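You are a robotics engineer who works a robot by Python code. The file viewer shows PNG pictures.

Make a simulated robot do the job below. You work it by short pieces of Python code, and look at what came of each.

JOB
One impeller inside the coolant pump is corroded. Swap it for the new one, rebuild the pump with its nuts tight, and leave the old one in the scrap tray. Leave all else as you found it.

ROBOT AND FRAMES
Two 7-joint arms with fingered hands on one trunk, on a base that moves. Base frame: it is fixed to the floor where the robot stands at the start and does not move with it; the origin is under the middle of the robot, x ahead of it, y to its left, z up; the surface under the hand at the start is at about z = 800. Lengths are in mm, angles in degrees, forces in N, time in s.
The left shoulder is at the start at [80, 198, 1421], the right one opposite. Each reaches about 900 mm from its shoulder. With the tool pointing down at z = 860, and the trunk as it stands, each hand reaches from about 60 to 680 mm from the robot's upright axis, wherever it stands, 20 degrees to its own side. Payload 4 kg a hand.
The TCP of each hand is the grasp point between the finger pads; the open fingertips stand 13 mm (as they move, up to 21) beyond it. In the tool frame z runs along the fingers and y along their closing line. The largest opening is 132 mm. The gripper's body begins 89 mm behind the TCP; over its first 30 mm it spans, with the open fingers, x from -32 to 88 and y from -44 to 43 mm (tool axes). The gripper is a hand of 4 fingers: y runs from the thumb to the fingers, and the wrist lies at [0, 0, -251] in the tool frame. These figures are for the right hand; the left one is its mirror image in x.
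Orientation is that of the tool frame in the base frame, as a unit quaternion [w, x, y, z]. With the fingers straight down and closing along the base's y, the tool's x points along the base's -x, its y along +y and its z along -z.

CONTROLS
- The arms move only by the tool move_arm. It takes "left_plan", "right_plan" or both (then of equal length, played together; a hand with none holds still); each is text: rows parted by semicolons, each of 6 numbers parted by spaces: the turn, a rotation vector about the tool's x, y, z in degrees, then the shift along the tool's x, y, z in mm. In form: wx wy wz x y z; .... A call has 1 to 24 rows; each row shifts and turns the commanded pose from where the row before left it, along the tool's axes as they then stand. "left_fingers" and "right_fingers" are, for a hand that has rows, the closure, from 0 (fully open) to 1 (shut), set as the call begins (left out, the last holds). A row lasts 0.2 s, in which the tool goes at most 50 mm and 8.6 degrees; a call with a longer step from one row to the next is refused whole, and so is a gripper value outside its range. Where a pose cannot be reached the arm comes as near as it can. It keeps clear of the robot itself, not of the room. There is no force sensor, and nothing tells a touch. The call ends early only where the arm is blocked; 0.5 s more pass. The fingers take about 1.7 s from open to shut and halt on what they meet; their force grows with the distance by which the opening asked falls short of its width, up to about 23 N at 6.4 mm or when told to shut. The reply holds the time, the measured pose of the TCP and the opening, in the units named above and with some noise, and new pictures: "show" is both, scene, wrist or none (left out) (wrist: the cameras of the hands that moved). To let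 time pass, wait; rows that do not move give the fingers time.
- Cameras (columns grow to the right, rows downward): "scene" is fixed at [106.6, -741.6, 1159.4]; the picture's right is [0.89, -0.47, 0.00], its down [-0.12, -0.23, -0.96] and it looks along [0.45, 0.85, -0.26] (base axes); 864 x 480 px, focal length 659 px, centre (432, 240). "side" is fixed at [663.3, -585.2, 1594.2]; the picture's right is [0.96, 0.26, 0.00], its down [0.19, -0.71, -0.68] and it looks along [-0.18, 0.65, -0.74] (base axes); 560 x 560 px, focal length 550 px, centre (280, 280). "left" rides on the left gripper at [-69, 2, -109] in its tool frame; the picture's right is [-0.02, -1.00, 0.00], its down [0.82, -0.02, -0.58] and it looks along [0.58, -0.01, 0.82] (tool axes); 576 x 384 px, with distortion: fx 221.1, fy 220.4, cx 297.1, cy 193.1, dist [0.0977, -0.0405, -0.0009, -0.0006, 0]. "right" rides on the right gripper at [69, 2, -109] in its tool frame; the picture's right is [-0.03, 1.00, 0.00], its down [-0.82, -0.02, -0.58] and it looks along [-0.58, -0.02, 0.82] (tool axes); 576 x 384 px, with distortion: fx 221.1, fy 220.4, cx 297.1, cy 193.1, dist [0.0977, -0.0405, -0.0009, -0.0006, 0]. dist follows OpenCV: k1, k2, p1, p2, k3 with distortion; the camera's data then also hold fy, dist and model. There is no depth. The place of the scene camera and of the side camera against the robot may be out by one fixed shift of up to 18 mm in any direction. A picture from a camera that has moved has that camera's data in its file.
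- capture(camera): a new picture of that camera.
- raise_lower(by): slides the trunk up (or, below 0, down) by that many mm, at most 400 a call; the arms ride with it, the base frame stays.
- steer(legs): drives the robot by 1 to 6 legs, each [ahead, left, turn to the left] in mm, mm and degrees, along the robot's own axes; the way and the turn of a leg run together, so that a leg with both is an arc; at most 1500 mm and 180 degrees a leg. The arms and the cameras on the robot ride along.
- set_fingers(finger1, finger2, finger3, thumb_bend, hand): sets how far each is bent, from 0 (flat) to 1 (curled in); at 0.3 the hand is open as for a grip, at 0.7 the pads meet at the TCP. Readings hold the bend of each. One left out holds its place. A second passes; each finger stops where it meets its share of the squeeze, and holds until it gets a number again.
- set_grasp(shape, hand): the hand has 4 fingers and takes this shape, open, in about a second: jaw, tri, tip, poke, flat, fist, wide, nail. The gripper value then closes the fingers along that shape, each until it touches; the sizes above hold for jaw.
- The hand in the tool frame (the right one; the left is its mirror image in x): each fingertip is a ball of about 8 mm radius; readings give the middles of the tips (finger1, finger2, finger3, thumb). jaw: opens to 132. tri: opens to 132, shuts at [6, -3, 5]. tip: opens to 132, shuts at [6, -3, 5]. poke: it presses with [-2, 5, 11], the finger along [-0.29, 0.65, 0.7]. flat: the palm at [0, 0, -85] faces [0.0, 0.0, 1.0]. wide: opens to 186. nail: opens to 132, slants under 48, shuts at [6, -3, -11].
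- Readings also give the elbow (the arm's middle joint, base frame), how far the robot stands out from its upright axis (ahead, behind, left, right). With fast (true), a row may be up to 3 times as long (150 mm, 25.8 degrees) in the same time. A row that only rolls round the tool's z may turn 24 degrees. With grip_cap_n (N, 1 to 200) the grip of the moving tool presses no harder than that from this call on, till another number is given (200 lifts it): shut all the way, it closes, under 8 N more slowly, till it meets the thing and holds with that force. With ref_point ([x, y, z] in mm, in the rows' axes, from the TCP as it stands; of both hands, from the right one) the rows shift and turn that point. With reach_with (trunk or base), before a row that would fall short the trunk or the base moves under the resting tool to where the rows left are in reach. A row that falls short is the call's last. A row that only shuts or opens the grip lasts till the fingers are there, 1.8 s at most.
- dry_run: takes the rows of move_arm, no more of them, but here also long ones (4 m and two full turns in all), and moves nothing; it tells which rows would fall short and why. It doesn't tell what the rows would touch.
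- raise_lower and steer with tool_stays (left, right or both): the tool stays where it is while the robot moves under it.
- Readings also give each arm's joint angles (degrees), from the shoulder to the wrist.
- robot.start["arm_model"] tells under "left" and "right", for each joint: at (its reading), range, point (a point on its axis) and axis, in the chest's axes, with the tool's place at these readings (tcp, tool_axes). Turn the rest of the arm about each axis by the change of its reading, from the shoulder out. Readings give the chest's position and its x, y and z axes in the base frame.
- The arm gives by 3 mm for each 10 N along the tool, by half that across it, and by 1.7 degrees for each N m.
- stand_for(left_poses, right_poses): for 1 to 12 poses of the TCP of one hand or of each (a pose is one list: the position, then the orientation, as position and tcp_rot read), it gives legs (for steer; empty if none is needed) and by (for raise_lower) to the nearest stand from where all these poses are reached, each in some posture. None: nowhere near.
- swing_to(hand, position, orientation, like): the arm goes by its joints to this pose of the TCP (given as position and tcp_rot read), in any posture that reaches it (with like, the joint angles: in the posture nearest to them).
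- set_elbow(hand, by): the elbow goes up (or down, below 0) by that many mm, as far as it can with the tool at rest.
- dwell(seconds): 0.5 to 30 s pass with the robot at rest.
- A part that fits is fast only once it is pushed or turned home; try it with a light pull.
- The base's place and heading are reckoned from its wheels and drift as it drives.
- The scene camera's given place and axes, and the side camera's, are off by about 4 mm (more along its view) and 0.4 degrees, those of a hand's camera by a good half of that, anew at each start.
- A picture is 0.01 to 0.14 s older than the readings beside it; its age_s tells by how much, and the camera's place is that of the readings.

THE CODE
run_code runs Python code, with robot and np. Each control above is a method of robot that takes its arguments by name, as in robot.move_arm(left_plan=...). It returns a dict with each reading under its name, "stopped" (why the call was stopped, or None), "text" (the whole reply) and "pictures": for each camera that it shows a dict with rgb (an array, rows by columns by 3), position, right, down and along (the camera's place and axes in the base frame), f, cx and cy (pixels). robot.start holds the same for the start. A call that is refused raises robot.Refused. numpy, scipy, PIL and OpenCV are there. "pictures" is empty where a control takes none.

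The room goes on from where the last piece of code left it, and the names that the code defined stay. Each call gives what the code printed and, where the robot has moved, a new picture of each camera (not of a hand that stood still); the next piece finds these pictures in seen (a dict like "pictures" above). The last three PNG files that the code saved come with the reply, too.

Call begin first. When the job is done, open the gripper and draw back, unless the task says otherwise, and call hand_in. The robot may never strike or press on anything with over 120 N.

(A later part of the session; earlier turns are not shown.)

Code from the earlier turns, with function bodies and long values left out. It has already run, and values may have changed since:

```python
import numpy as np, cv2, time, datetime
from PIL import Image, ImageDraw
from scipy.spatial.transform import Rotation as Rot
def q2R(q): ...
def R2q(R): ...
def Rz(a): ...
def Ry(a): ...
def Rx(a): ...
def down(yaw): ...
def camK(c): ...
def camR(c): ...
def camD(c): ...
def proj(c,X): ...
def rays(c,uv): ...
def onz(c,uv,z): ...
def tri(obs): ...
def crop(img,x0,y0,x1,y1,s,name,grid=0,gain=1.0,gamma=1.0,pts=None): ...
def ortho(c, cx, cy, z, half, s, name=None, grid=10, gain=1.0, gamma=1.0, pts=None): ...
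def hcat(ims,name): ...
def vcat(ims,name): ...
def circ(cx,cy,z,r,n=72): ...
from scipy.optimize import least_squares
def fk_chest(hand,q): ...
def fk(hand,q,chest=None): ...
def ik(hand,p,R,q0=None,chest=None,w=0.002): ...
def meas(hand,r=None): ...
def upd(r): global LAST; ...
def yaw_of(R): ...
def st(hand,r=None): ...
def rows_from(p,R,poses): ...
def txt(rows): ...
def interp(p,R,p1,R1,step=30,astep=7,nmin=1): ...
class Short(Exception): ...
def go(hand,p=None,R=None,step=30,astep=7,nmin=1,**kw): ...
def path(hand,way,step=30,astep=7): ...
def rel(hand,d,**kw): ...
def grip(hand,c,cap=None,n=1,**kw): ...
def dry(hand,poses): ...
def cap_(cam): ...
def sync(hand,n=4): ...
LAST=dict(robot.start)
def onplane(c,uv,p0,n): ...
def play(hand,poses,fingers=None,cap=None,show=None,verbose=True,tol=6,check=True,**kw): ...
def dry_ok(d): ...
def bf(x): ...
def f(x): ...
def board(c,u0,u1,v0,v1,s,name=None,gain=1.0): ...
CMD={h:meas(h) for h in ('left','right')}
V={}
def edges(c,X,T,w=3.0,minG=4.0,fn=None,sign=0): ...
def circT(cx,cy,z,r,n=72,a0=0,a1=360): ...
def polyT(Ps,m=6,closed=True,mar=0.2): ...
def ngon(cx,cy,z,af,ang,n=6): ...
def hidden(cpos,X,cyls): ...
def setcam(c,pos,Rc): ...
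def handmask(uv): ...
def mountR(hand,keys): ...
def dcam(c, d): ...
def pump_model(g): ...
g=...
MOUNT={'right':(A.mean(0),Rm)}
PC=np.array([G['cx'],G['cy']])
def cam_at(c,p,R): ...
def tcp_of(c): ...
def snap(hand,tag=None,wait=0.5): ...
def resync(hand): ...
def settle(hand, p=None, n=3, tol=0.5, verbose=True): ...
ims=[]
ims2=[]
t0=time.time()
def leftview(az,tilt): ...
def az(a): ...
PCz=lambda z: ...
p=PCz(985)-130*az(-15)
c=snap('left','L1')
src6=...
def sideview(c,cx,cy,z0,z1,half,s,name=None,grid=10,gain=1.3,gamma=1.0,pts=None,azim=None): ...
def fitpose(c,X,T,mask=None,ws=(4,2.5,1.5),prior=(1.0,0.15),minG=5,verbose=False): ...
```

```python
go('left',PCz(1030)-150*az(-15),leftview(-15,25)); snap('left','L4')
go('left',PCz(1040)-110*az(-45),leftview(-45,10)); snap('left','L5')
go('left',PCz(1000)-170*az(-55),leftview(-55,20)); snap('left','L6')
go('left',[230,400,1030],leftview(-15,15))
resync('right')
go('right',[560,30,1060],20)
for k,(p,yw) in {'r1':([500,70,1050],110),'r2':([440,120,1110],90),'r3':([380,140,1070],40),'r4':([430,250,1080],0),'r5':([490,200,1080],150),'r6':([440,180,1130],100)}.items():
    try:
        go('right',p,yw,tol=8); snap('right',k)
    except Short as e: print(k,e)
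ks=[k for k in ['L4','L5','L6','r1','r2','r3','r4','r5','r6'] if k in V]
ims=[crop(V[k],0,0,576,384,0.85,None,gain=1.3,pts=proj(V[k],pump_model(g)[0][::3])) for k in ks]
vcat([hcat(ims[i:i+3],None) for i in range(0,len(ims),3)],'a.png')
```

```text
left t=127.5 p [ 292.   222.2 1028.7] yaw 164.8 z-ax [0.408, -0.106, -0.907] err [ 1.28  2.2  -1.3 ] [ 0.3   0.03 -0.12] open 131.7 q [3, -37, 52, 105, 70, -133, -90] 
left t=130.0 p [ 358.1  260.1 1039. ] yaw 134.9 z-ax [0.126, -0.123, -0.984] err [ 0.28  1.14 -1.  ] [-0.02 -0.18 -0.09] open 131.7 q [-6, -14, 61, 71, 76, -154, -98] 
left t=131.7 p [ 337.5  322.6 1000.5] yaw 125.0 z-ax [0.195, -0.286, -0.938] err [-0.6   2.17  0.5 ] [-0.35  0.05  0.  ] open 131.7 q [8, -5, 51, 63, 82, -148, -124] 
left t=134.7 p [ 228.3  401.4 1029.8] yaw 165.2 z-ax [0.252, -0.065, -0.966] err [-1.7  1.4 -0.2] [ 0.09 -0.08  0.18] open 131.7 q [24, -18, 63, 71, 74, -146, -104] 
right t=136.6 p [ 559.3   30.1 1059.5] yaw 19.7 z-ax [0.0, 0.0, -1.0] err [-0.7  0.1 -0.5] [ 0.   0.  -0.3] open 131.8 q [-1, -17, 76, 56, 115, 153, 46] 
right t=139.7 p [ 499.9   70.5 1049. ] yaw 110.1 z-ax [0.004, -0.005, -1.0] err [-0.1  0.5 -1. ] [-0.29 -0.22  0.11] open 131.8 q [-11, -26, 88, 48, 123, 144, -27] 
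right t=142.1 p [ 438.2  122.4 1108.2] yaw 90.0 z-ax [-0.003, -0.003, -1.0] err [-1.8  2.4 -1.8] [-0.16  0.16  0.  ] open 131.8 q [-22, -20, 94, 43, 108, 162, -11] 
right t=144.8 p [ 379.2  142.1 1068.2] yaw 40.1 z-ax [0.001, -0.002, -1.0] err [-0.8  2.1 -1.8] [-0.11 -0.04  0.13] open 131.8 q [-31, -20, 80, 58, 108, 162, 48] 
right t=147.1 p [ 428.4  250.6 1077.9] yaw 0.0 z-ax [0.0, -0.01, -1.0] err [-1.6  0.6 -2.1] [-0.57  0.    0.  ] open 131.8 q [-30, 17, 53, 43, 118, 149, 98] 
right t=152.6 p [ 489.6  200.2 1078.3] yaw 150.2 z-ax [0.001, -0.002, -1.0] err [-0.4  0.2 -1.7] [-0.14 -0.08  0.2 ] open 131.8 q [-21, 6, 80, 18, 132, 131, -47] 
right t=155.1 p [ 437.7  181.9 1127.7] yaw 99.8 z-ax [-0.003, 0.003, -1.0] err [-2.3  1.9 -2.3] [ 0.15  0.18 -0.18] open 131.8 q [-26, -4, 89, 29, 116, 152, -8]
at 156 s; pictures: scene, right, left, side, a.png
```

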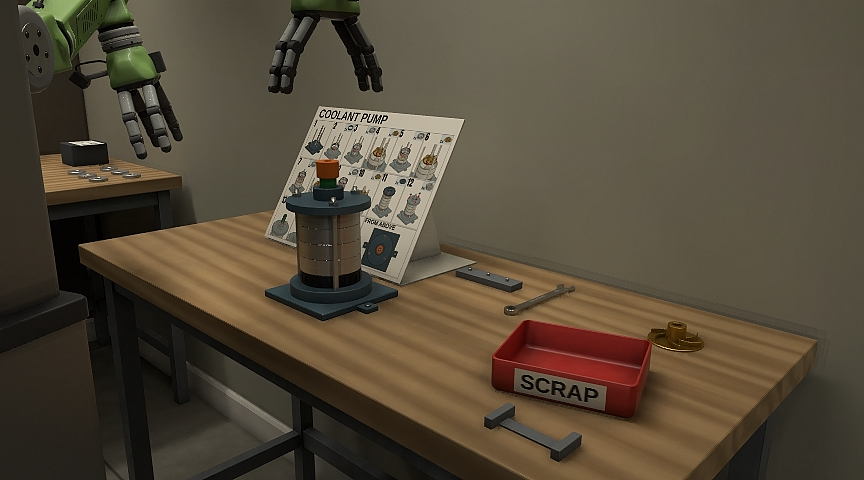

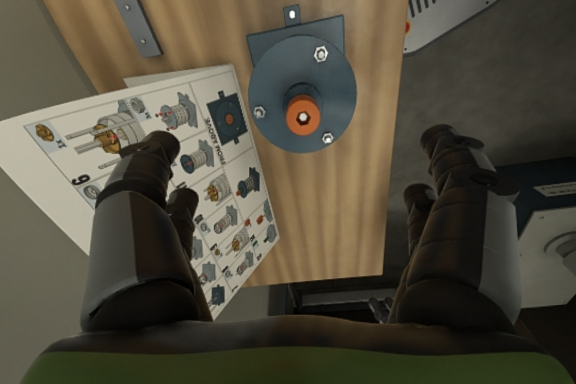

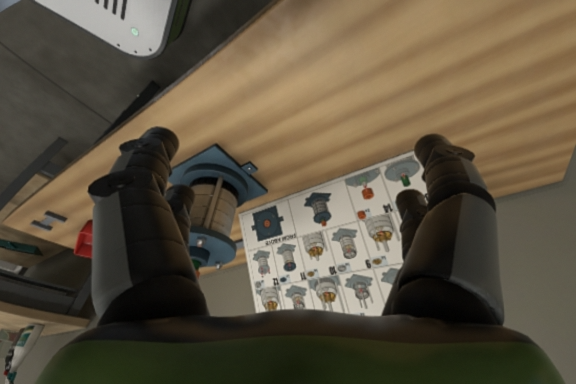

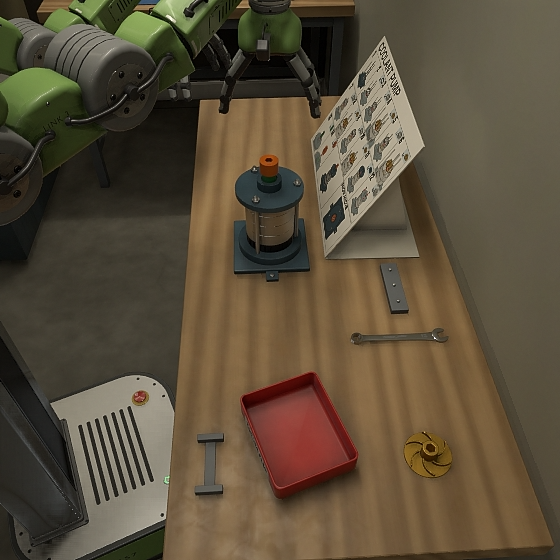

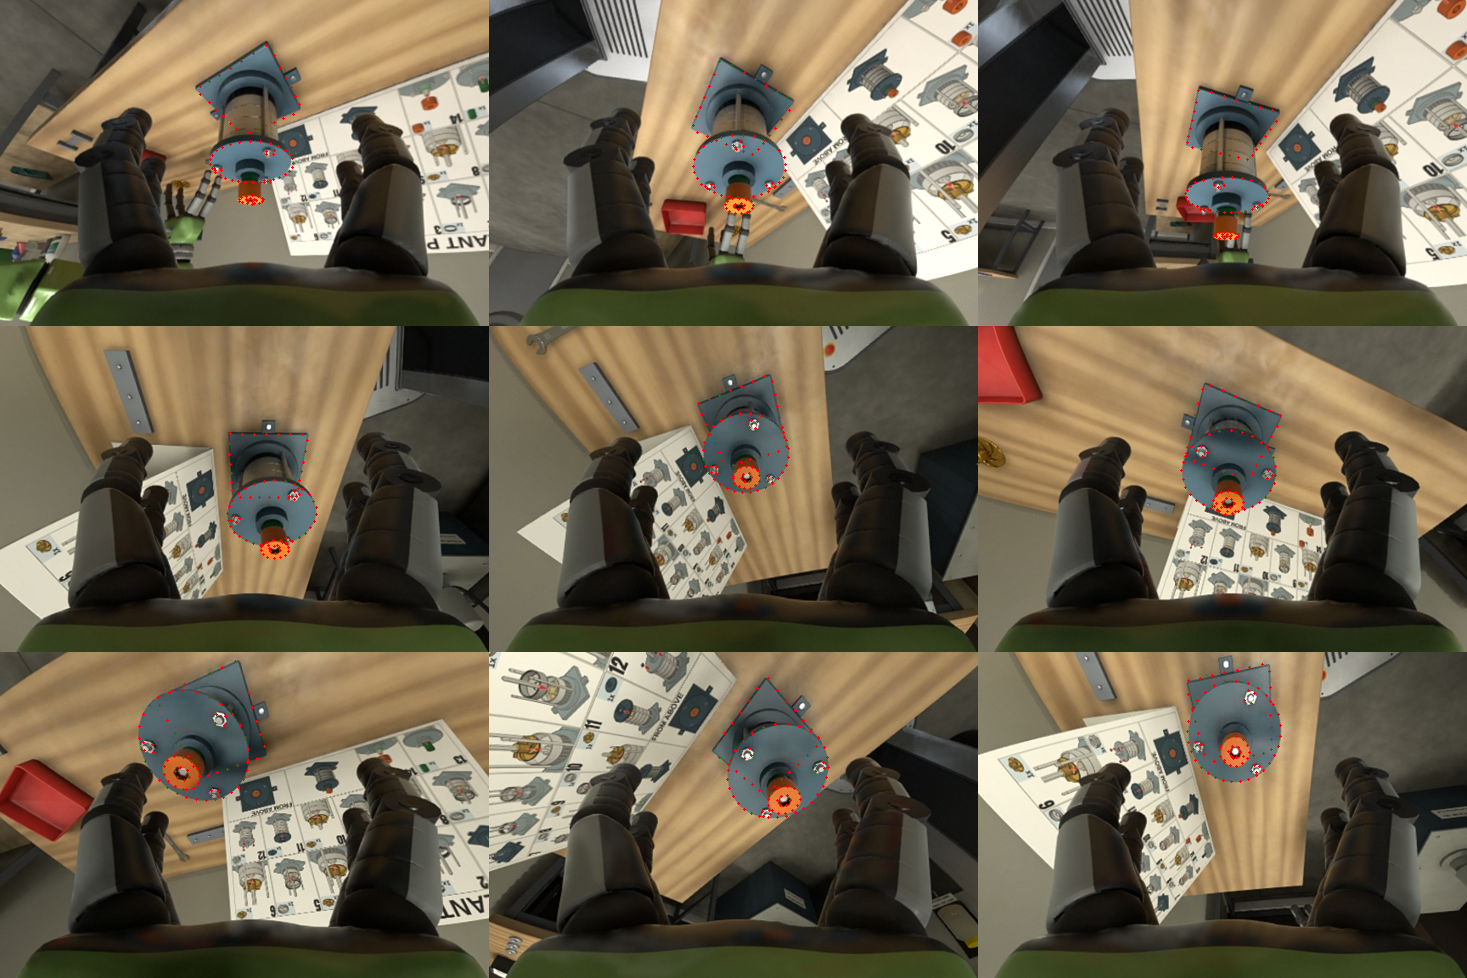

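```python
GP=dict(cx=435.6,cy=181.2,ang=17.9,zc=955,rc=63.5,tc=10,zbo=971,rb=22,zo=1011,ro=16.8,ho=24,af=12.8,ha=18,zb=812,hb=74,zt=802,zr=828,rr=62,zk=846,rh=46,zn=960.5,naf=12.8,R=52)
def pm(G,cpos=None,parts=('coup','cover','nuts','base','stack')):
    cx,cy=G['cx'],G['cy']; L=[]
    def add(XT,near=False,tag=0,nrm=None): L.append((XT[0],XT[1],near,tag))
    cyl=[(cx,cy,G['rr'],G['zb'],G['zr'])]
    if 'cover' in parts:
        add(circT(cx,cy,G['zc'],G['rc'],90)); add(circT(cx,cy,G['zc']-G['tc'],G['rc'],60),True)
        add(circT(cx,cy,G['zbo'],G['rb'],40)); add(circT(cx,cy,G['zc'],G['rb'],40),True)
        cyl+=[(cx,cy,G['rc'],G['zc']-G['tc'],G['zc']),(cx,cy,G['rb'],G['zc'],G['zbo'])]
    if 'coup' in parts:
        add(circT(cx,cy,G['zo'],G['ro'],40)); add(circT(cx,cy,G['zo']-G['ho'],G['ro'],30),True)
        add(polyT(ngon(cx,cy,G['zo'],G['af'],G['ha']),3,mar=.3),tag=1)
        cyl+=[(cx,cy,G['ro'],G['zo']-G['ho'],G['zo']),(cx,cy,12,G['zbo'],G['zo']-G['ho'])]
    if 'base' in parts:
        add(polyT(ngon(cx,cy,G['zb'],2*G['hb'],G['ang']+45,4),20,mar=.05)); add(polyT(ngon(cx,cy,G['zt'],2*G['hb'],G['ang']+45,4),12,mar=.05),True)
        add(circT(cx,cy,G['zr'],G['rr'],60)); add(circT(cx,cy,G['zb'],G['rr'],50),True)
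    if 'stack' in parts:
        add(circT(cx,cy,G['zk'],G['rh'],50),True)
    cyl.append((cx,cy,G['rh'],G['zr'],G.get('ztop',G['zc']-G['tc'])))
    if 'nuts' in parts:
        for i in range(3):
            t=np.radians(G['ang']+120*i); add(polyT(ngon(cx+G['R']*np.cos(t),cy+G['R']*np.sin(t),G['zn'],G['naf'],G['ang']),2,mar=.35),tag=1)
    X=np.vstack([l[0] for l in L]); T=np.vstack([l[1] for l in L])
    if cpos is None: return X,T
    near=np.concatenate([[l[2]]*len(l[0]) for l in L]); tag=np.concatenate([[l[3]]*len(l[0]) for l in L])
    Vv=cpos-X; Vv/=np.linalg.norm(Vv,axis=1)[:,None]; Nn=np.stack([T[:,1],-T[:,0],0*T[:,0]],1); fc=(Nn*Vv).sum(1)
    vis=np.where(near,fc>0.3,((fc<0.0)&(Vv[:,2]>0.15))|((fc>0.3)&(np.abs(Vv[:,2])>0.0)))
    vis[tag==1]=(Vv[tag==1,2]>0.75)
    Xo=X+Vv*0.5+Nn*np.where(tag==1,0,2.5)[:,None]+np.array([0,0,.1])
    vis&=~hidden(cpos,Xo,[(a,b,r+1.5,z0,z1) for a,b,r,z0,z1 in cyl])
    return X,T,vis,tag
allk=[k for k in V if k[0] in 'pqrL']
base={k:cam_at(V[k],*V[k]['tcp']) for k in allk}
dv={k:np.zeros(6) for k in allk}; mn={'left':np.zeros(6),'right':np.zeros(6)}
gk=list(GP); g0=np.array([GP[k] for k in gk],float); gv=g0.copy(); ng=len(gk)
from scipy.sparse import lil_matrix
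for it,w in enumerate((5,4,3,2.5,2,1.5,1.5)):
    obs={}; Gd=dict(zip(gk,gv))
    for k in allk:
        c=dcam(base[k],mn[V[k]['hand']]+dv[k]); X,T,vis,tag=pm(Gd,c['position']); e,n,ok,b=edges(c,X,T,w=w,minG=4)
        ok&=vis&~handmask(e)
        if it<3: ok&=tag==0
        obs[k]=(e,n,ok)
    def res(x):
        X,T=pm(dict(zip(gk,x[:ng]))); out=[]; m={'left':x[ng:ng+6],'right':x[ng+6:ng+12]}
        for j,k in enumerate(allk):
            d=x[ng+12+6*j:ng+18+6*j]; e,n,ok=obs[k]
            r_=((proj(dcam(base[k],m[V[k]['hand']]+d),X[ok])-e[ok])*n[ok]).sum(1)/0.4
            out.append(0.5*np.sign(r_)*np.sqrt(np.log1p(r_**2))); out.append(d/np.array([.45,.45,.45,.1,.1,.1]))
        out.append(x[ng:ng+12]/np.array([2.5,2.5,2.5,.3,.3,.3]*2)); out.append((x[:ng]-g0)/20)
        return np.concatenate(out)
    x0=np.r_[gv,mn['left'],mn['right'],np.concatenate([dv[k] for k in allk])]
    Sp=lil_matrix((len(res(x0)),len(x0))); r0=0
    for j,k in enumerate(allk):
        n_=obs[k][2].sum()+6; Sp[r0:r0+n_,:ng+12]=1; Sp[r0:r0+n_,ng+12+6*j:ng+18+6*j]=1; r0+=n_
    Sp[r0:,:ng+12]=1
    from scipy.optimize._numdiff import approx_derivative
    s=least_squares(res,x0,jac=lambda x:approx_derivative(res,x,method='2-point',abs_step=1e-4,sparsity=Sp).toarray(),max_nfev=12)
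    gv=s.x[:ng]; mn={'left':s.x[ng:ng+6],'right':s.x[ng+6:ng+12]}; dv={k:s.x[ng+12+6*j:ng+18+6*j] for j,k in enumerate(allk)}
    if it>3: print(it,round(s.cost),len(s.fun),dict(zip(gk,np.round(gv,2).tolist())),mn)
for k in allk: print(k,dv[k])
Gd=dict(zip(gk,gv))
ims=[]
for k in ('L2','L3','r1','L5'):
    c=dcam(base[k],mn[V[k]['hand']]+dv[k]); X,T,vis,tag=pm(Gd,c['position']); ims.append(crop(c,190,30,410,290,2.8,None,gain=1.3,pts=proj(c,X[vis])))
vcat([hcat(ims[:2],None),hcat(ims[2:4],None)],'a.png')
```

```text
4 304 4875 {'cx': 435.26, 'cy': 181.11, 'ang': 17.93, 'zc': 956.94, 'rc': 63.99, 'tc': 11.27, 'zbo': 974.49, 'rb': 22.91, 'zo': 1014.32, 'ro': 16.93, 'ho': 23.59, 'af': 12.77, 'ha': 18.4, 'zb': 810.17, 'hb': 74.75, 'zt': 800.5, 'zr': 827.83, 'rr': 63.64, 'zk': 849.28, 'rh': 47.39, 'zn': 963.38, 'naf': 12.58, 'R': 52.0} {'left': array([-0.23,  2.36, -4.3 ,  0.06,  0.25, -0.09]), 'right': array([-0.1 ,  2.71, -0.55,  0.32,  0.02, -0.06])}
5 250 4831 {'cx': 435.26, 'cy': 181.11, 'ang': 17.93, 'zc': 956.96, 'rc': 63.99, 'tc': 11.26, 'zbo': 974.49, 'rb': 22.92, 'zo': 1014.34, 'ro': 16.93, 'ho': 23.6, 'af': 12.78, 'ha': 18.29, 'zb': 810.24, 'hb': 74.76, 'zt': 800.55, 'zr': 827.89, 'rr': 63.65, 'zk': 849.34, 'rh': 47.42, 'zn': 963.42, 'naf': 12.59, 'R': 52.0} {'left': array([-0.22,  2.37, -4.28,  0.06,  0.24, -0.08]), 'right': array([-0.11,  2.72, -0.58,  0.32,  0.02, -0.06])}
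6 250 4833 {'cx': 435.26, 'cy': 181.11, 'ang': 17.92, 'zc': 956.96, 'rc': 63.99, 'tc': 11.26, 'zbo': 974.49, 'rb': 22.92, 'zo': 1014.33, 'ro': 16.93, 'ho': 23.6, 'af': 12.78, 'ha': 18.29, 'zb': 810.24, 'hb': 74.75, 'zt': 800.56, 'zr': 827.89, 'rr': 63.65, 'zk': 849.34, 'rh': 47.42, 'zn': 963.42, 'naf': 12.59, 'R': 52.0} {'left': array([-0.22,  2.36, -4.27,  0.06,  0.24, -0.08]), 'right': array([-0.11,  2.71, -0.58,  0.32,  0.02, -0.06])}
p20 [ 0.55 -0.08  0.49 -0.06  0.08  0.01]
p80 [ 0.31  0.23 -0.08  0.04  0.02  0.02]
p140 [-0.36 -0.21 -0.23  0.05 -0.02  0.01]
p200 [-0.2  -0.11  0.12  0.01 -0.04 -0.  ]
p260 [ 0.45  0.22  0.06 -0.04  0.03 -0.02]
q260 [ 0.12  0.47  0.11 -0.04  0.03  0.02]
q200 [-0.22  0.47 -0.7   0.03 -0.02  0.01]
q140 [-0.39  0.17 -0.24  0.03 -0.02  0.02]
q80 [ 0.54 -0.72  0.17  0.02  0.05  0.04]
q20 [ 0.31 -0.12 -0.18  0.04  0.07  0.06]
q-40 [-0.18  0.07  0.26 -0.06 -0.07 -0.08]
L1 [-0.17  0.71 -0.6  -0.06 -0.04 -0.05]
L2 [ 0.19  0.42 -0.01 -0.04  0.04  0.  ]
L3 [-0.28 -0.64 -0.26  0.09 -0.03 -0.02]
L4 [ 0.48  0.24  0.19 -0.05  0.08 -0.03]
L5 [-0.06 -0.27  0.05 -0.02 -0.02  0.01]
L6 [-0.16 -0.37  0.48  0.08 -0.    0.08]
r1 [ 0.18  0.2  -0.09 -0.01  0.   -0.05]
r2 [-0.14  0.05  0.15 -0.02 -0.03  0.  ]
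r3 [-0.1  -0.06 -0.12  0.03 -0.02 -0.02]
r4 [-0.32 -0.13  0.3  -0.01 -0.   -0.01]
r5 [-0.06 -0.07  0.11 -0.   -0.    0.01]
r6 [-0.49 -0.3  -0.15  0.04 -0.07 -0.03]
at 156 s; pictures: a.png
```

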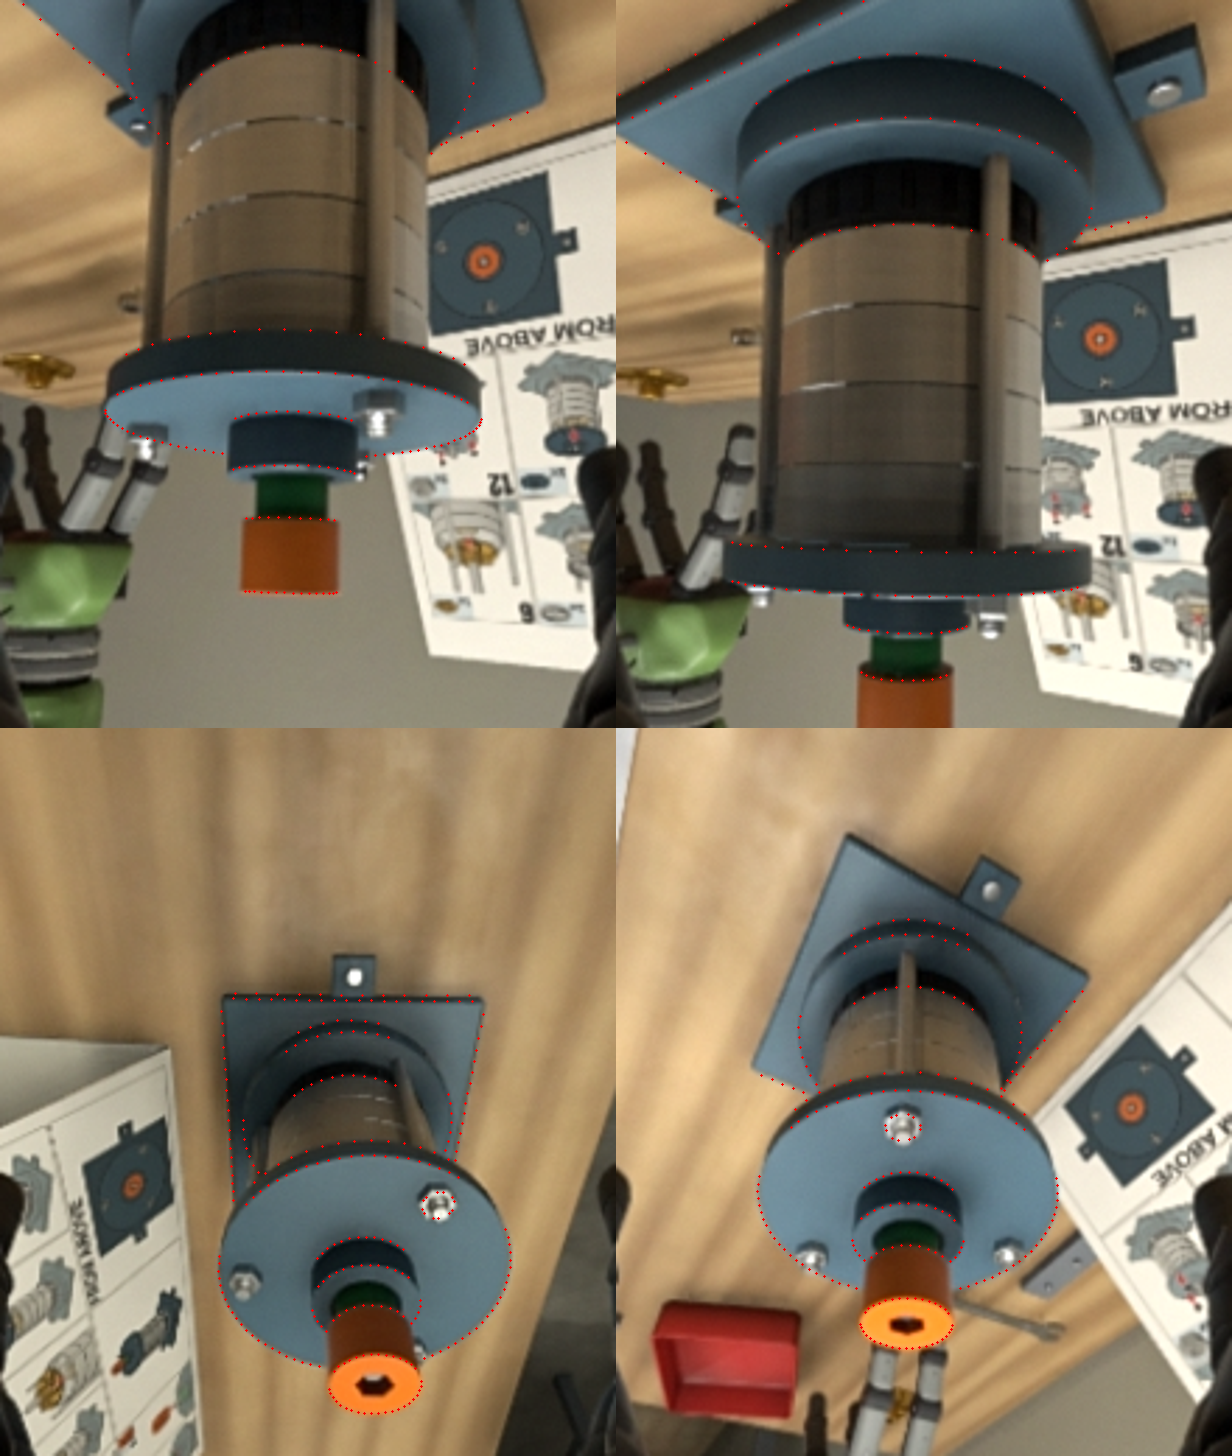

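```python
for h in ('left','right'):
    k=[k for k in allk if V[k]['hand']==h][0]; c=dcam(base[k],mn[h]); p,R=V[k]['tcp']
    MOUNT[h]=(R.T@(c['position']-p),R.T@camR(c).T); print(h,MOUNT[h][0])
for k in allk: V[k]=dcam(base[k],mn[V[k]['hand']]+dv[k])
GP=Gd; PC=np.array([GP['cx'],GP['cy']]); PANG=GP['ang']
NUT=[PC+52*az(PANG+120*i)[:2] for i in range(3)]; print(NUT)
a=sideview(V['L2'],*PC,950,1025,35,10,None,grid=5)
b=sideview(V['L2'],*NUT[1],950,985,15,20,None,grid=5)
c_=sideview(V['L3'],*NUT[1],950,985,15,20,None,grid=5)
hcat([a,b],'a.png'); 
hcat([c_,sideview(V['L2'],*NUT[2],950,985,15,20,None,grid=5)],'b.png')
for v in (139,166.5,193.3):
    c=V['L3']; d=rays(c,(293,v))[0]; p=c['position']; 
    ts=np.linspace(100,250,3000); Q=p+ts[:,None]*d; i=np.argmax(np.hypot(Q[:,0]-PC[0],Q[:,1]-PC[1])<47.4); print(Q[i])
import pickle
def save():
    pickle.dump(dict(MOUNT=MOUNT,GP=GP,CMD=CMD),open('state.pkl','wb'))
save()
```

```text
left [ -69.54    2.24 -113.85]
right [  67.54    1.01 -110.44]
[array([484.73, 197.11]), array([396.66, 215.95]), array([424.38, 130.26])]
[388.96 191.08 874.28]
[389.03 191.56 897.42]
[389.16 192.02 919.71]
at 156 s; pictures: a.png, b.png
```

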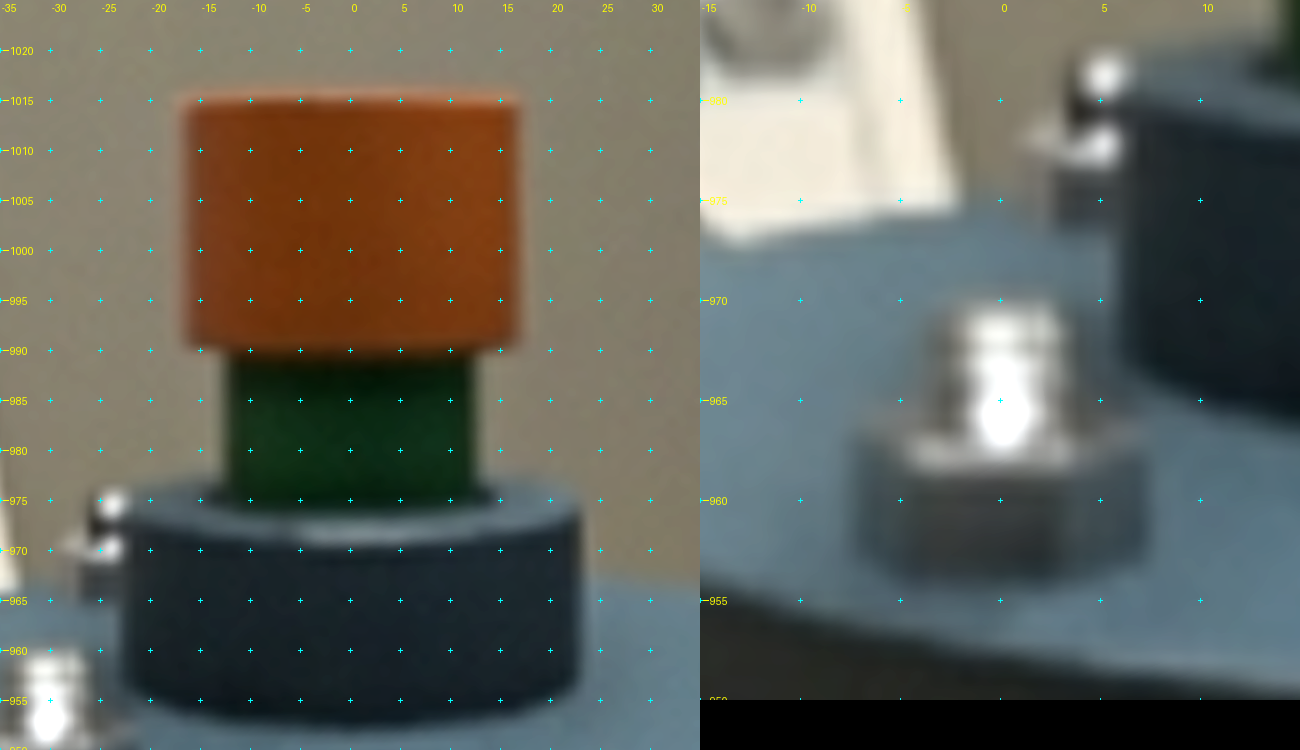

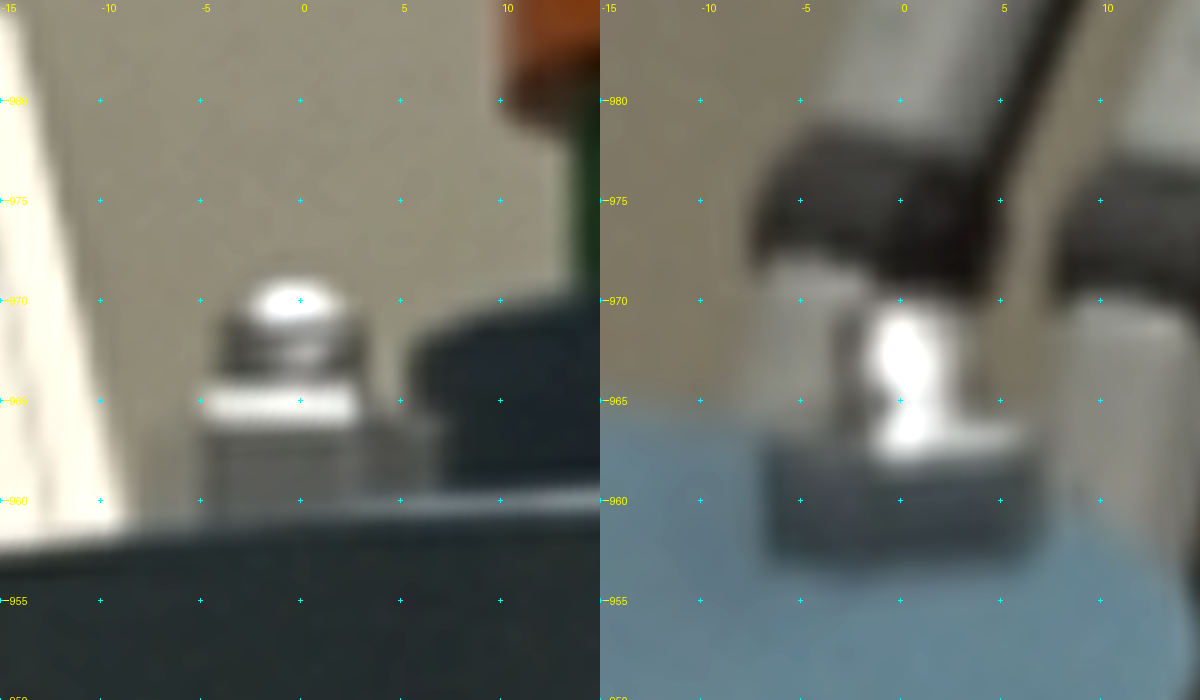

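```python
src7=r'''
PARTS=['coup','cover','nuts','base','stack']
def finger_mask(c):
    # rough mask of the own fingers in the hand's picture
    tips=c['tips']; sg=1
    t,Rm=MOUNT[c['hand']]; cc=setcam(c,t,Rm.T); m=np.zeros((384,576),np.uint8); m[303:]=1
    for tp in tips:
        s=np.sign(tp[1]) or 1
        y=abs(tp[1]); kn=np.array([tp[0],s*(46+0.2*y),-36]); dp=np.array([tp[0],s*(y+max(0,(46+0.2*y-y))*0.35),tp[2]-17]); bs=np.array([tp[0],s*30,-85])
        for a,b,r in ((tp,dp,11),(dp,kn,14),(kn,bs,15)):
            for f in np.linspace(0,1,8):
                X=a+(b-a)*f; uv=proj(cc,X)[0]; dist=np.linalg.norm(X-t)
                cv2.circle(m,(int(uv[0]),int(uv[1])),int(r*221/dist*1.15),1,-1)
    return m
def locate(hand,tag=None,wait=0.5,parts=None,extra=None,verbose=False):
    c=snap(hand,wait=wait); fm=finger_mask(c)
    X,T,vis,tg=pm(GP,c['position'],parts or PARTS); X,T=X[vis],T[vis]
    if extra is not None:
        h=hidden(c['position'],X,extra); X,T=X[~h],T[~h]
    def mask(e): return fm[np.clip(e[:,1].round().astype(int),0,383),np.clip(e[:,0].round().astype(int),0,575)]==0
    c2,d=fitpose(c,X,T,mask,ws=(2.5,1.5),prior=(0.5*1.0,0.1*1.0),minG=4,verbose=verbose)
    c2['true']=tcp_of(c2)
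    if tag: V[tag]=c2
    return c2
def servo(hand,p,R=None,n=4,tol=0.25,pt=(0,0,0),vision=True,verbose=True,axes=(1,1,1),**kw):
    # bring the tool point pt to p; CMD then counts from the pose found
    if R is None: R=CMD[hand][1]
    if np.isscalar(R): R=down(R)
    p=np.array(p,float); pt=np.array(pt,float)
    for i in range(n+1):
        if vision: c=locate(hand,**kw); pm_,Rm_=c['true']
        else: upd(robot.dwell(seconds=0.5)); c=None; pm_,Rm_=meas(hand)
        e=(p-(pm_+Rm_@pt))*np.array(axes); ea=np.degrees(Rot.from_matrix(R@Rm_.T).as_rotvec())
        if verbose: print('  servo',i,e,ea)
        if (np.abs(e[:2]).max()<tol and abs(e[2])<2*tol and np.abs(ea).max()<0.6) or i==n: break
        pc,Rc=CMD[hand]; Rn=(Rot.from_rotvec(np.radians(ea)).as_matrix()@Rc) if np.abs(ea).max()>=0.4 else Rc
        go(hand,pc+e+Rc@pt-Rn@pt,Rn,verbose=False,tol=12)
        CMD[hand]=(CMD[hand][0],R)
    CMD[hand]=(pm_+Rm_@pt+e*0-R@pt,R)
    return c
'''
open('mot4.py','w').write(src7); exec(src7)
go('right',[560,-60,1060],20,tol=8)
resync('left')
go('left',[330,300,1060],145,tol=8)
go('left',PCz(1050),145,tol=8)
grip('left',0.45)
c=servo('left',PCz(1040),145)
fm=finger_mask(c); im=c['rgb'].copy(); im[fm>0]=im[fm>0]//2+np.array([60,0,0],np.uint8)
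X,T,vis,tg=pm(GP,c['position']); crop(im,0,0,576,384,2,'a.png',gain=1.3,pts=proj(c,X[vis]))
```

```text
right t=158.5 p [ 561.   -59.9 1057.5] yaw 19.9 z-ax [0.002, -0.002, -1.0] err [ 1.   0.1 -2.5] [-0.09 -0.13 -0.08] open 131.8 q [11, -31, 82, 66, 110, 159, 29] 
left t=160.1 p [ 331.1  300.8 1062.2] yaw 145.0 z-ax [-0.005, 0.004, -1.0] err [1.1 0.8 2.2] [ 0.21  0.29 -0.02] open 131.7 q [-6, -19, 80, 52, 62, -150, -97] 
left t=162.4 p [ 435.1  182.  1051.7] yaw 145.1 z-ax [-0.002, 0.001, -1.0] err [-0.16  0.89  1.7 ] [0.03 0.11 0.09] open 131.7 q [-26, -6, 74, 43, 56, -143, -83] 
left t=164.3 p [ 434.8  182.1 1051.8] yaw 145.1 z-ax [-0.002, 0.001, -1.0] err [-0.46  0.99  1.8 ] [0.03 0.11 0.09] open 72.1 q [-26, -6, 74, 43, 56, -143, -83] 
  servo 0 [  0.08  -0.54 -11.19] [ 0.08 -0.01 -0.03]
  servo 1 [0.48 0.55 0.37] [ 0.08 -0.   -0.01]
  servo 2 [-0.02 -0.1   0.1 ] [ 0.06 -0.02 -0.02]
at 167 s; pictures: scene, right, left, side, a.png
```

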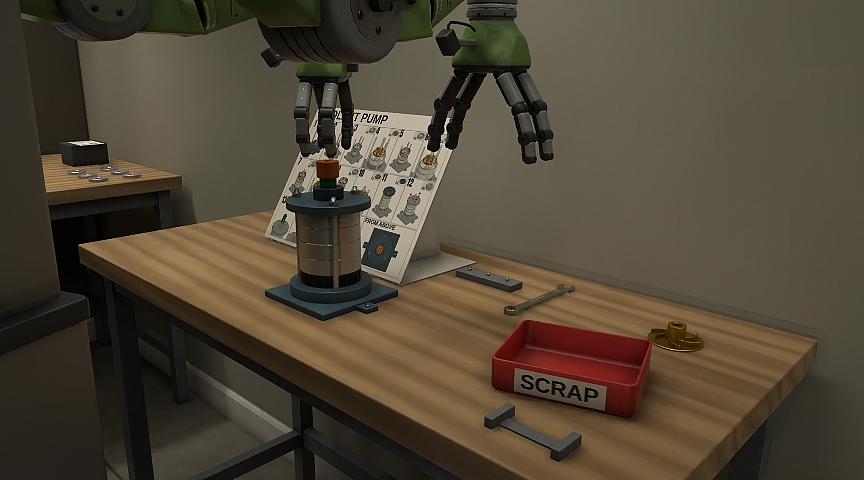

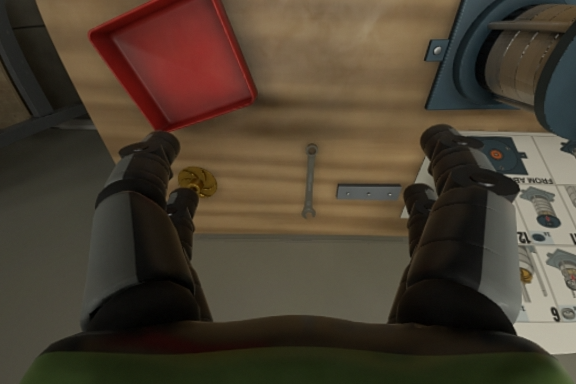

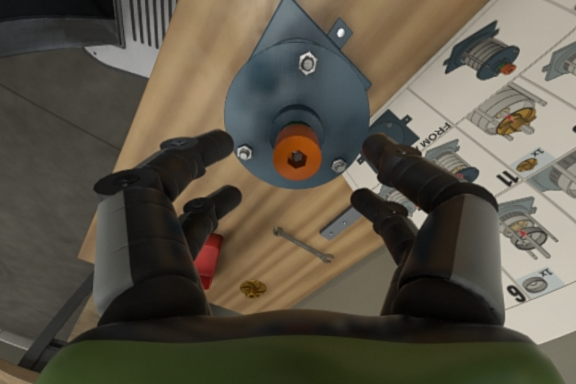

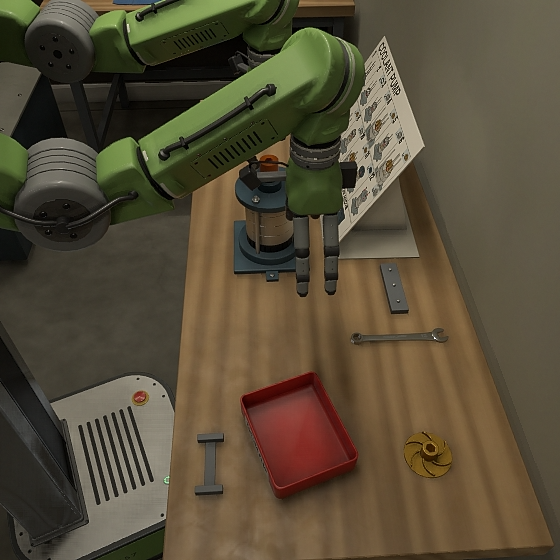

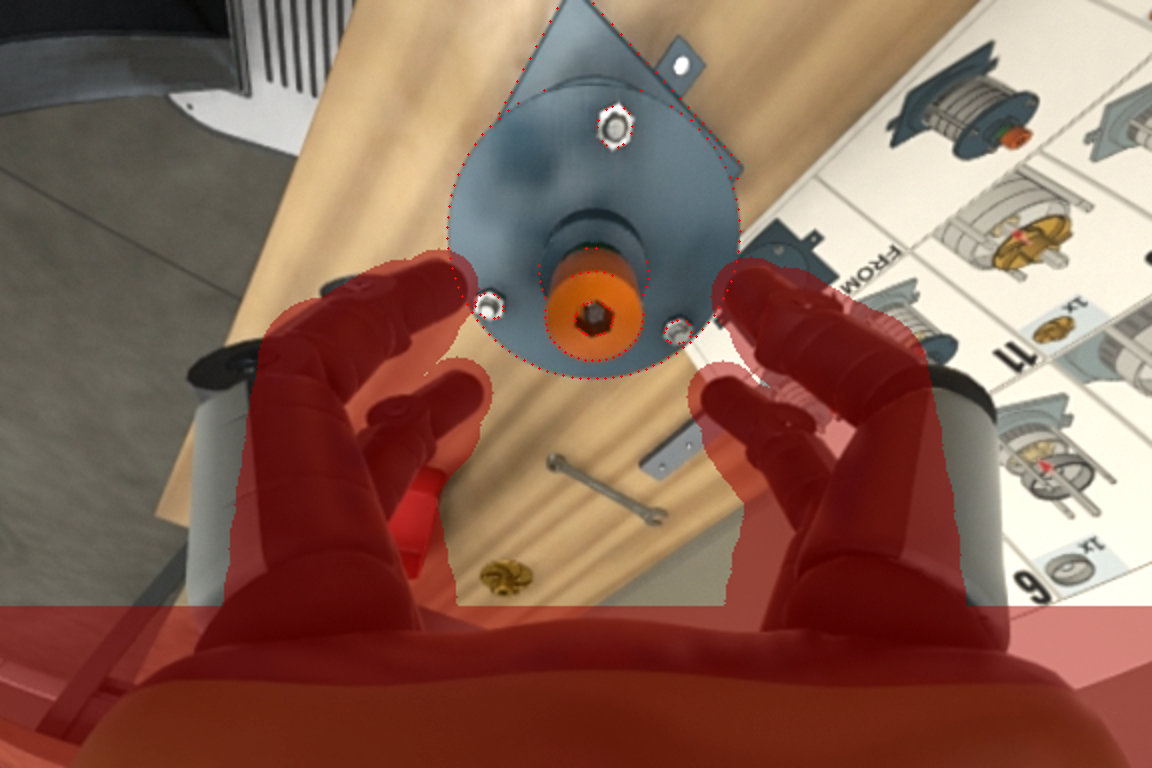

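```python
go('left',PCz(1008),step=12)
c=servo('left',PCz(1008),145)
r=grip('left',1.0,cap=200,n=1); print(r['left_fingertips'],r['left_bend'])
c0=locate('left','coup_grip'); print(c0['true'][0])
rel('left',[0,0,5],step=2.5)
c1=snap('left'); print(LAST['left_fingertips'])
hcat([crop(c0,200,80,400,280,3.5,None,gain=1.3),crop(c1,200,80,400,280,3.5,None,gain=1.3)],'a.png')
```

```text
left t=167.7 p [ 435.   181.6 1009.1] yaw 145.1 z-ax [-0.003, -0.001, -1.0] err [-0.26  0.49  1.1 ] [-0.07  0.14  0.09] open 72.2 q [-26, -5, 65, 47, 51, -136, -87] 
  servo 0 [-0.79  0.4  -0.82] [ 0.05 -0.02  0.01]
  servo 1 [-0.37 -0.67 -0.15] [ 0.07 -0.04  0.02]
  servo 2 [0.18 0.37 0.51] [ 0.07 -0.05  0.03]
  servo 3 [ 0.73 -0.19 -0.33] [ 0.07 -0.02  0.01]
  servo 4 [-0.13  0.49  0.3 ] [ 0.06 -0.04  0.02]
left t=175.0 p [ 434.5  181.4 1009.2] yaw 145.1 z-ax [-0.002, 0.001, -1.0] err [-0.89  0.79  1.5 ] [0.03 0.11 0.09] open 8.4 q [-26, -5, 65, 47, 51, -136, -88] 
[[-18.4, 12.2, 5.7], [18.4, 12.9, 4.3], [18.2, -12.9, 6.9], [-18.4, -12.6, 5.2]] [0.67, 0.67, 0.67, 0.67]
[ 435.28  180.94 1007.34]
left t=176.4 p [ 434.3  179.9 1012.7] yaw 145.0 z-ax [-0.003, -0.001, -1.0] err [-1.09 -0.71  0.  ] [-0.07  0.14 -0.02] open 6.4 q [-26, -5, 66, 46, 52, -137, -87] 
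[[-19.0, 8.7, 5.0], [17.6, 9.3, 3.6], [17.8, -9.3, 6.2], [-19.7, -6.0, 2.5]]
at 177 s; pictures: scene, left, side, a.png
```

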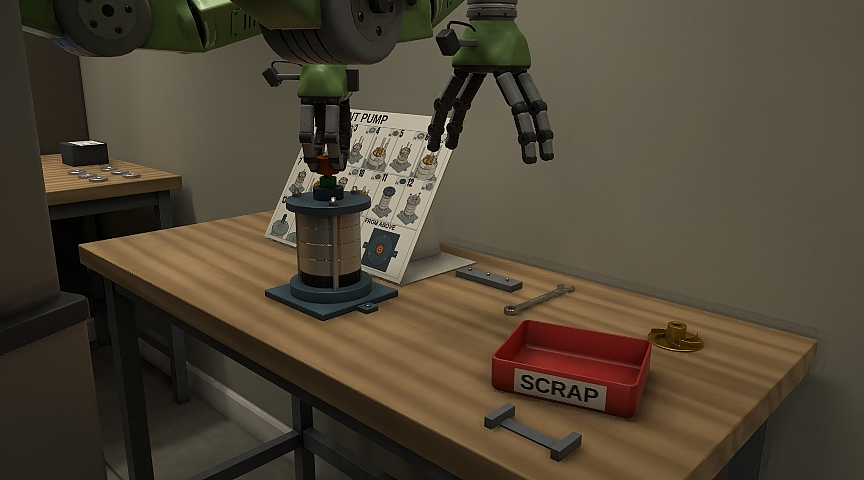

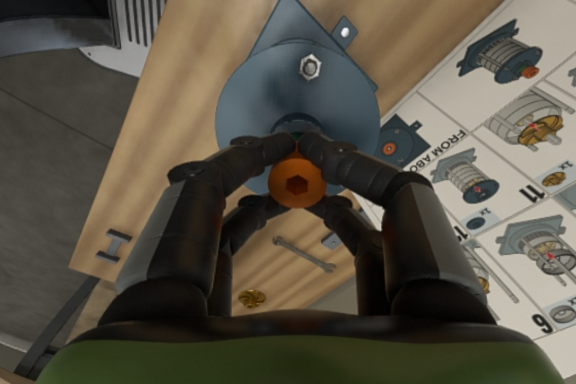

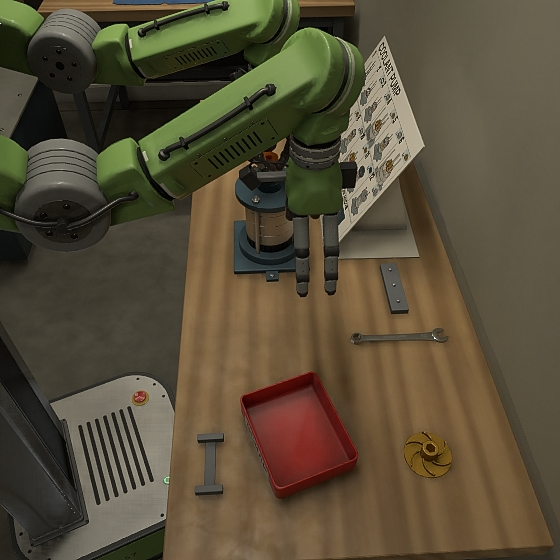

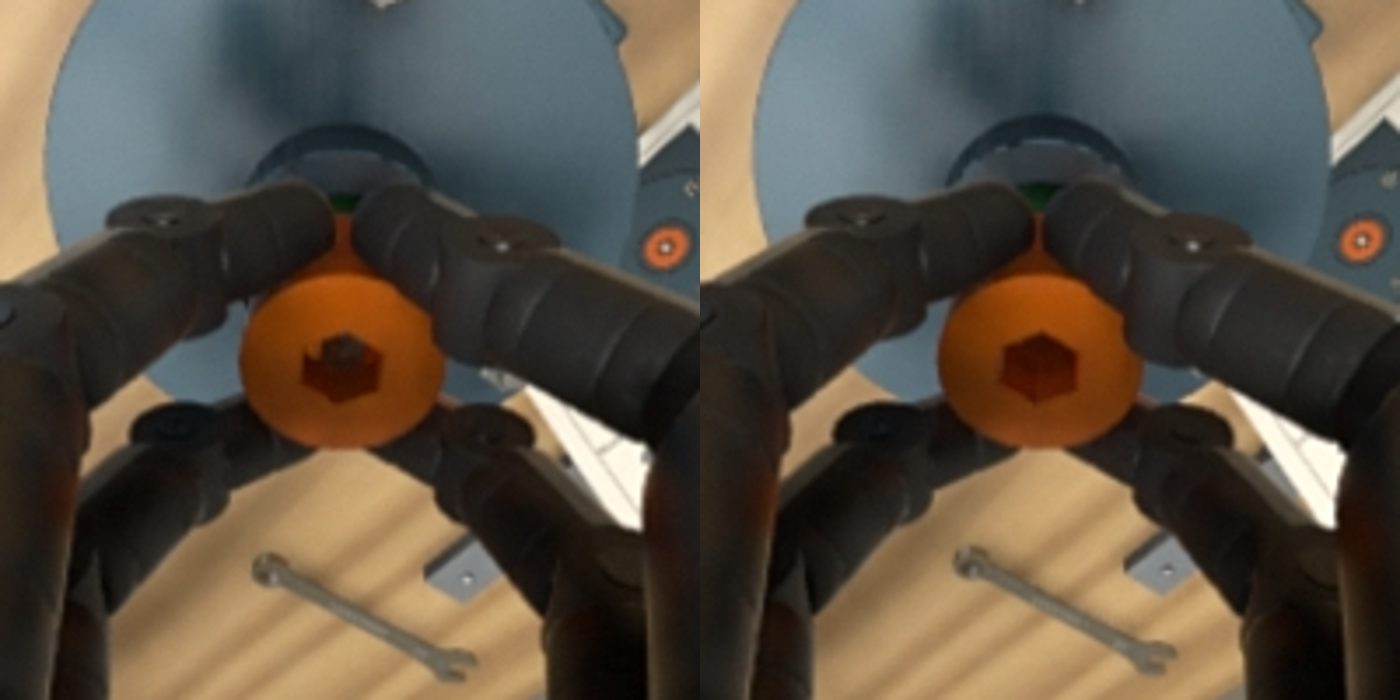

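```python
rel('left',[0,0,35],step=6); print(LAST['left_fingertips'])
c1=snap('left')
go('left',[330,330,1048],145,step=25)
go('left',[250,520,1000],145,step=25)
go('left',[250,520,850],145,step=25); print(LAST['left_fingertips'])
c2=snap('left')
hcat([crop(c1,200,80,400,280,3.5,None,gain=1.3),crop(c2,200,80,400,280,3.5,None,gain=1.3)],'a.png')
```

```text
left t=178.6 p [ 436.3  184.  1047.9] yaw 145.1 z-ax [-0.002, 0.001, -1.0] err [0.91 3.39 0.2 ] [0.03 0.11 0.09] open 6.5 q [-26, -6, 73, 43, 56, -143, -83] 
[[-19.0, 8.7, 5.0], [18.3, 7.7, 3.1], [17.9, -8.7, 4.8], [-19.7, -6.0, 2.5]]
left t=181.9 p [ 329.5  330.  1048.3] yaw 145.1 z-ax [-0.002, 0.001, -1.0] err [-0.5  0.   0.3] [0.03 0.11 0.09] open 5.9 q [-2, -14, 76, 51, 60, -148, -102] 
left t=184.4 p [ 248.5  522.8 1000.2] yaw 145.1 z-ax [-0.003, -0.001, -1.0] err [-1.5  2.8  0.2] [-0.07  0.14  0.09] open 5.6 q [21, 16, 44, 45, 49, -133, -136] 
left t=186.1 p [248.2 520.8 850.8] yaw 145.0 z-ax [-0.003, -0.001, -1.0] err [-1.8  0.8  0.8] [-0.07  0.14 -0.02] open 5.6 q [21, 25, 19, 39, 31, -100, -155] 
[[-19.0, 8.7, 5.0], [18.3, 7.7, 3.1], [17.9, -8.7, 4.8], [-19.7, -7.0, 3.4]]
at 187 s; pictures: scene, left, side, a.png
```

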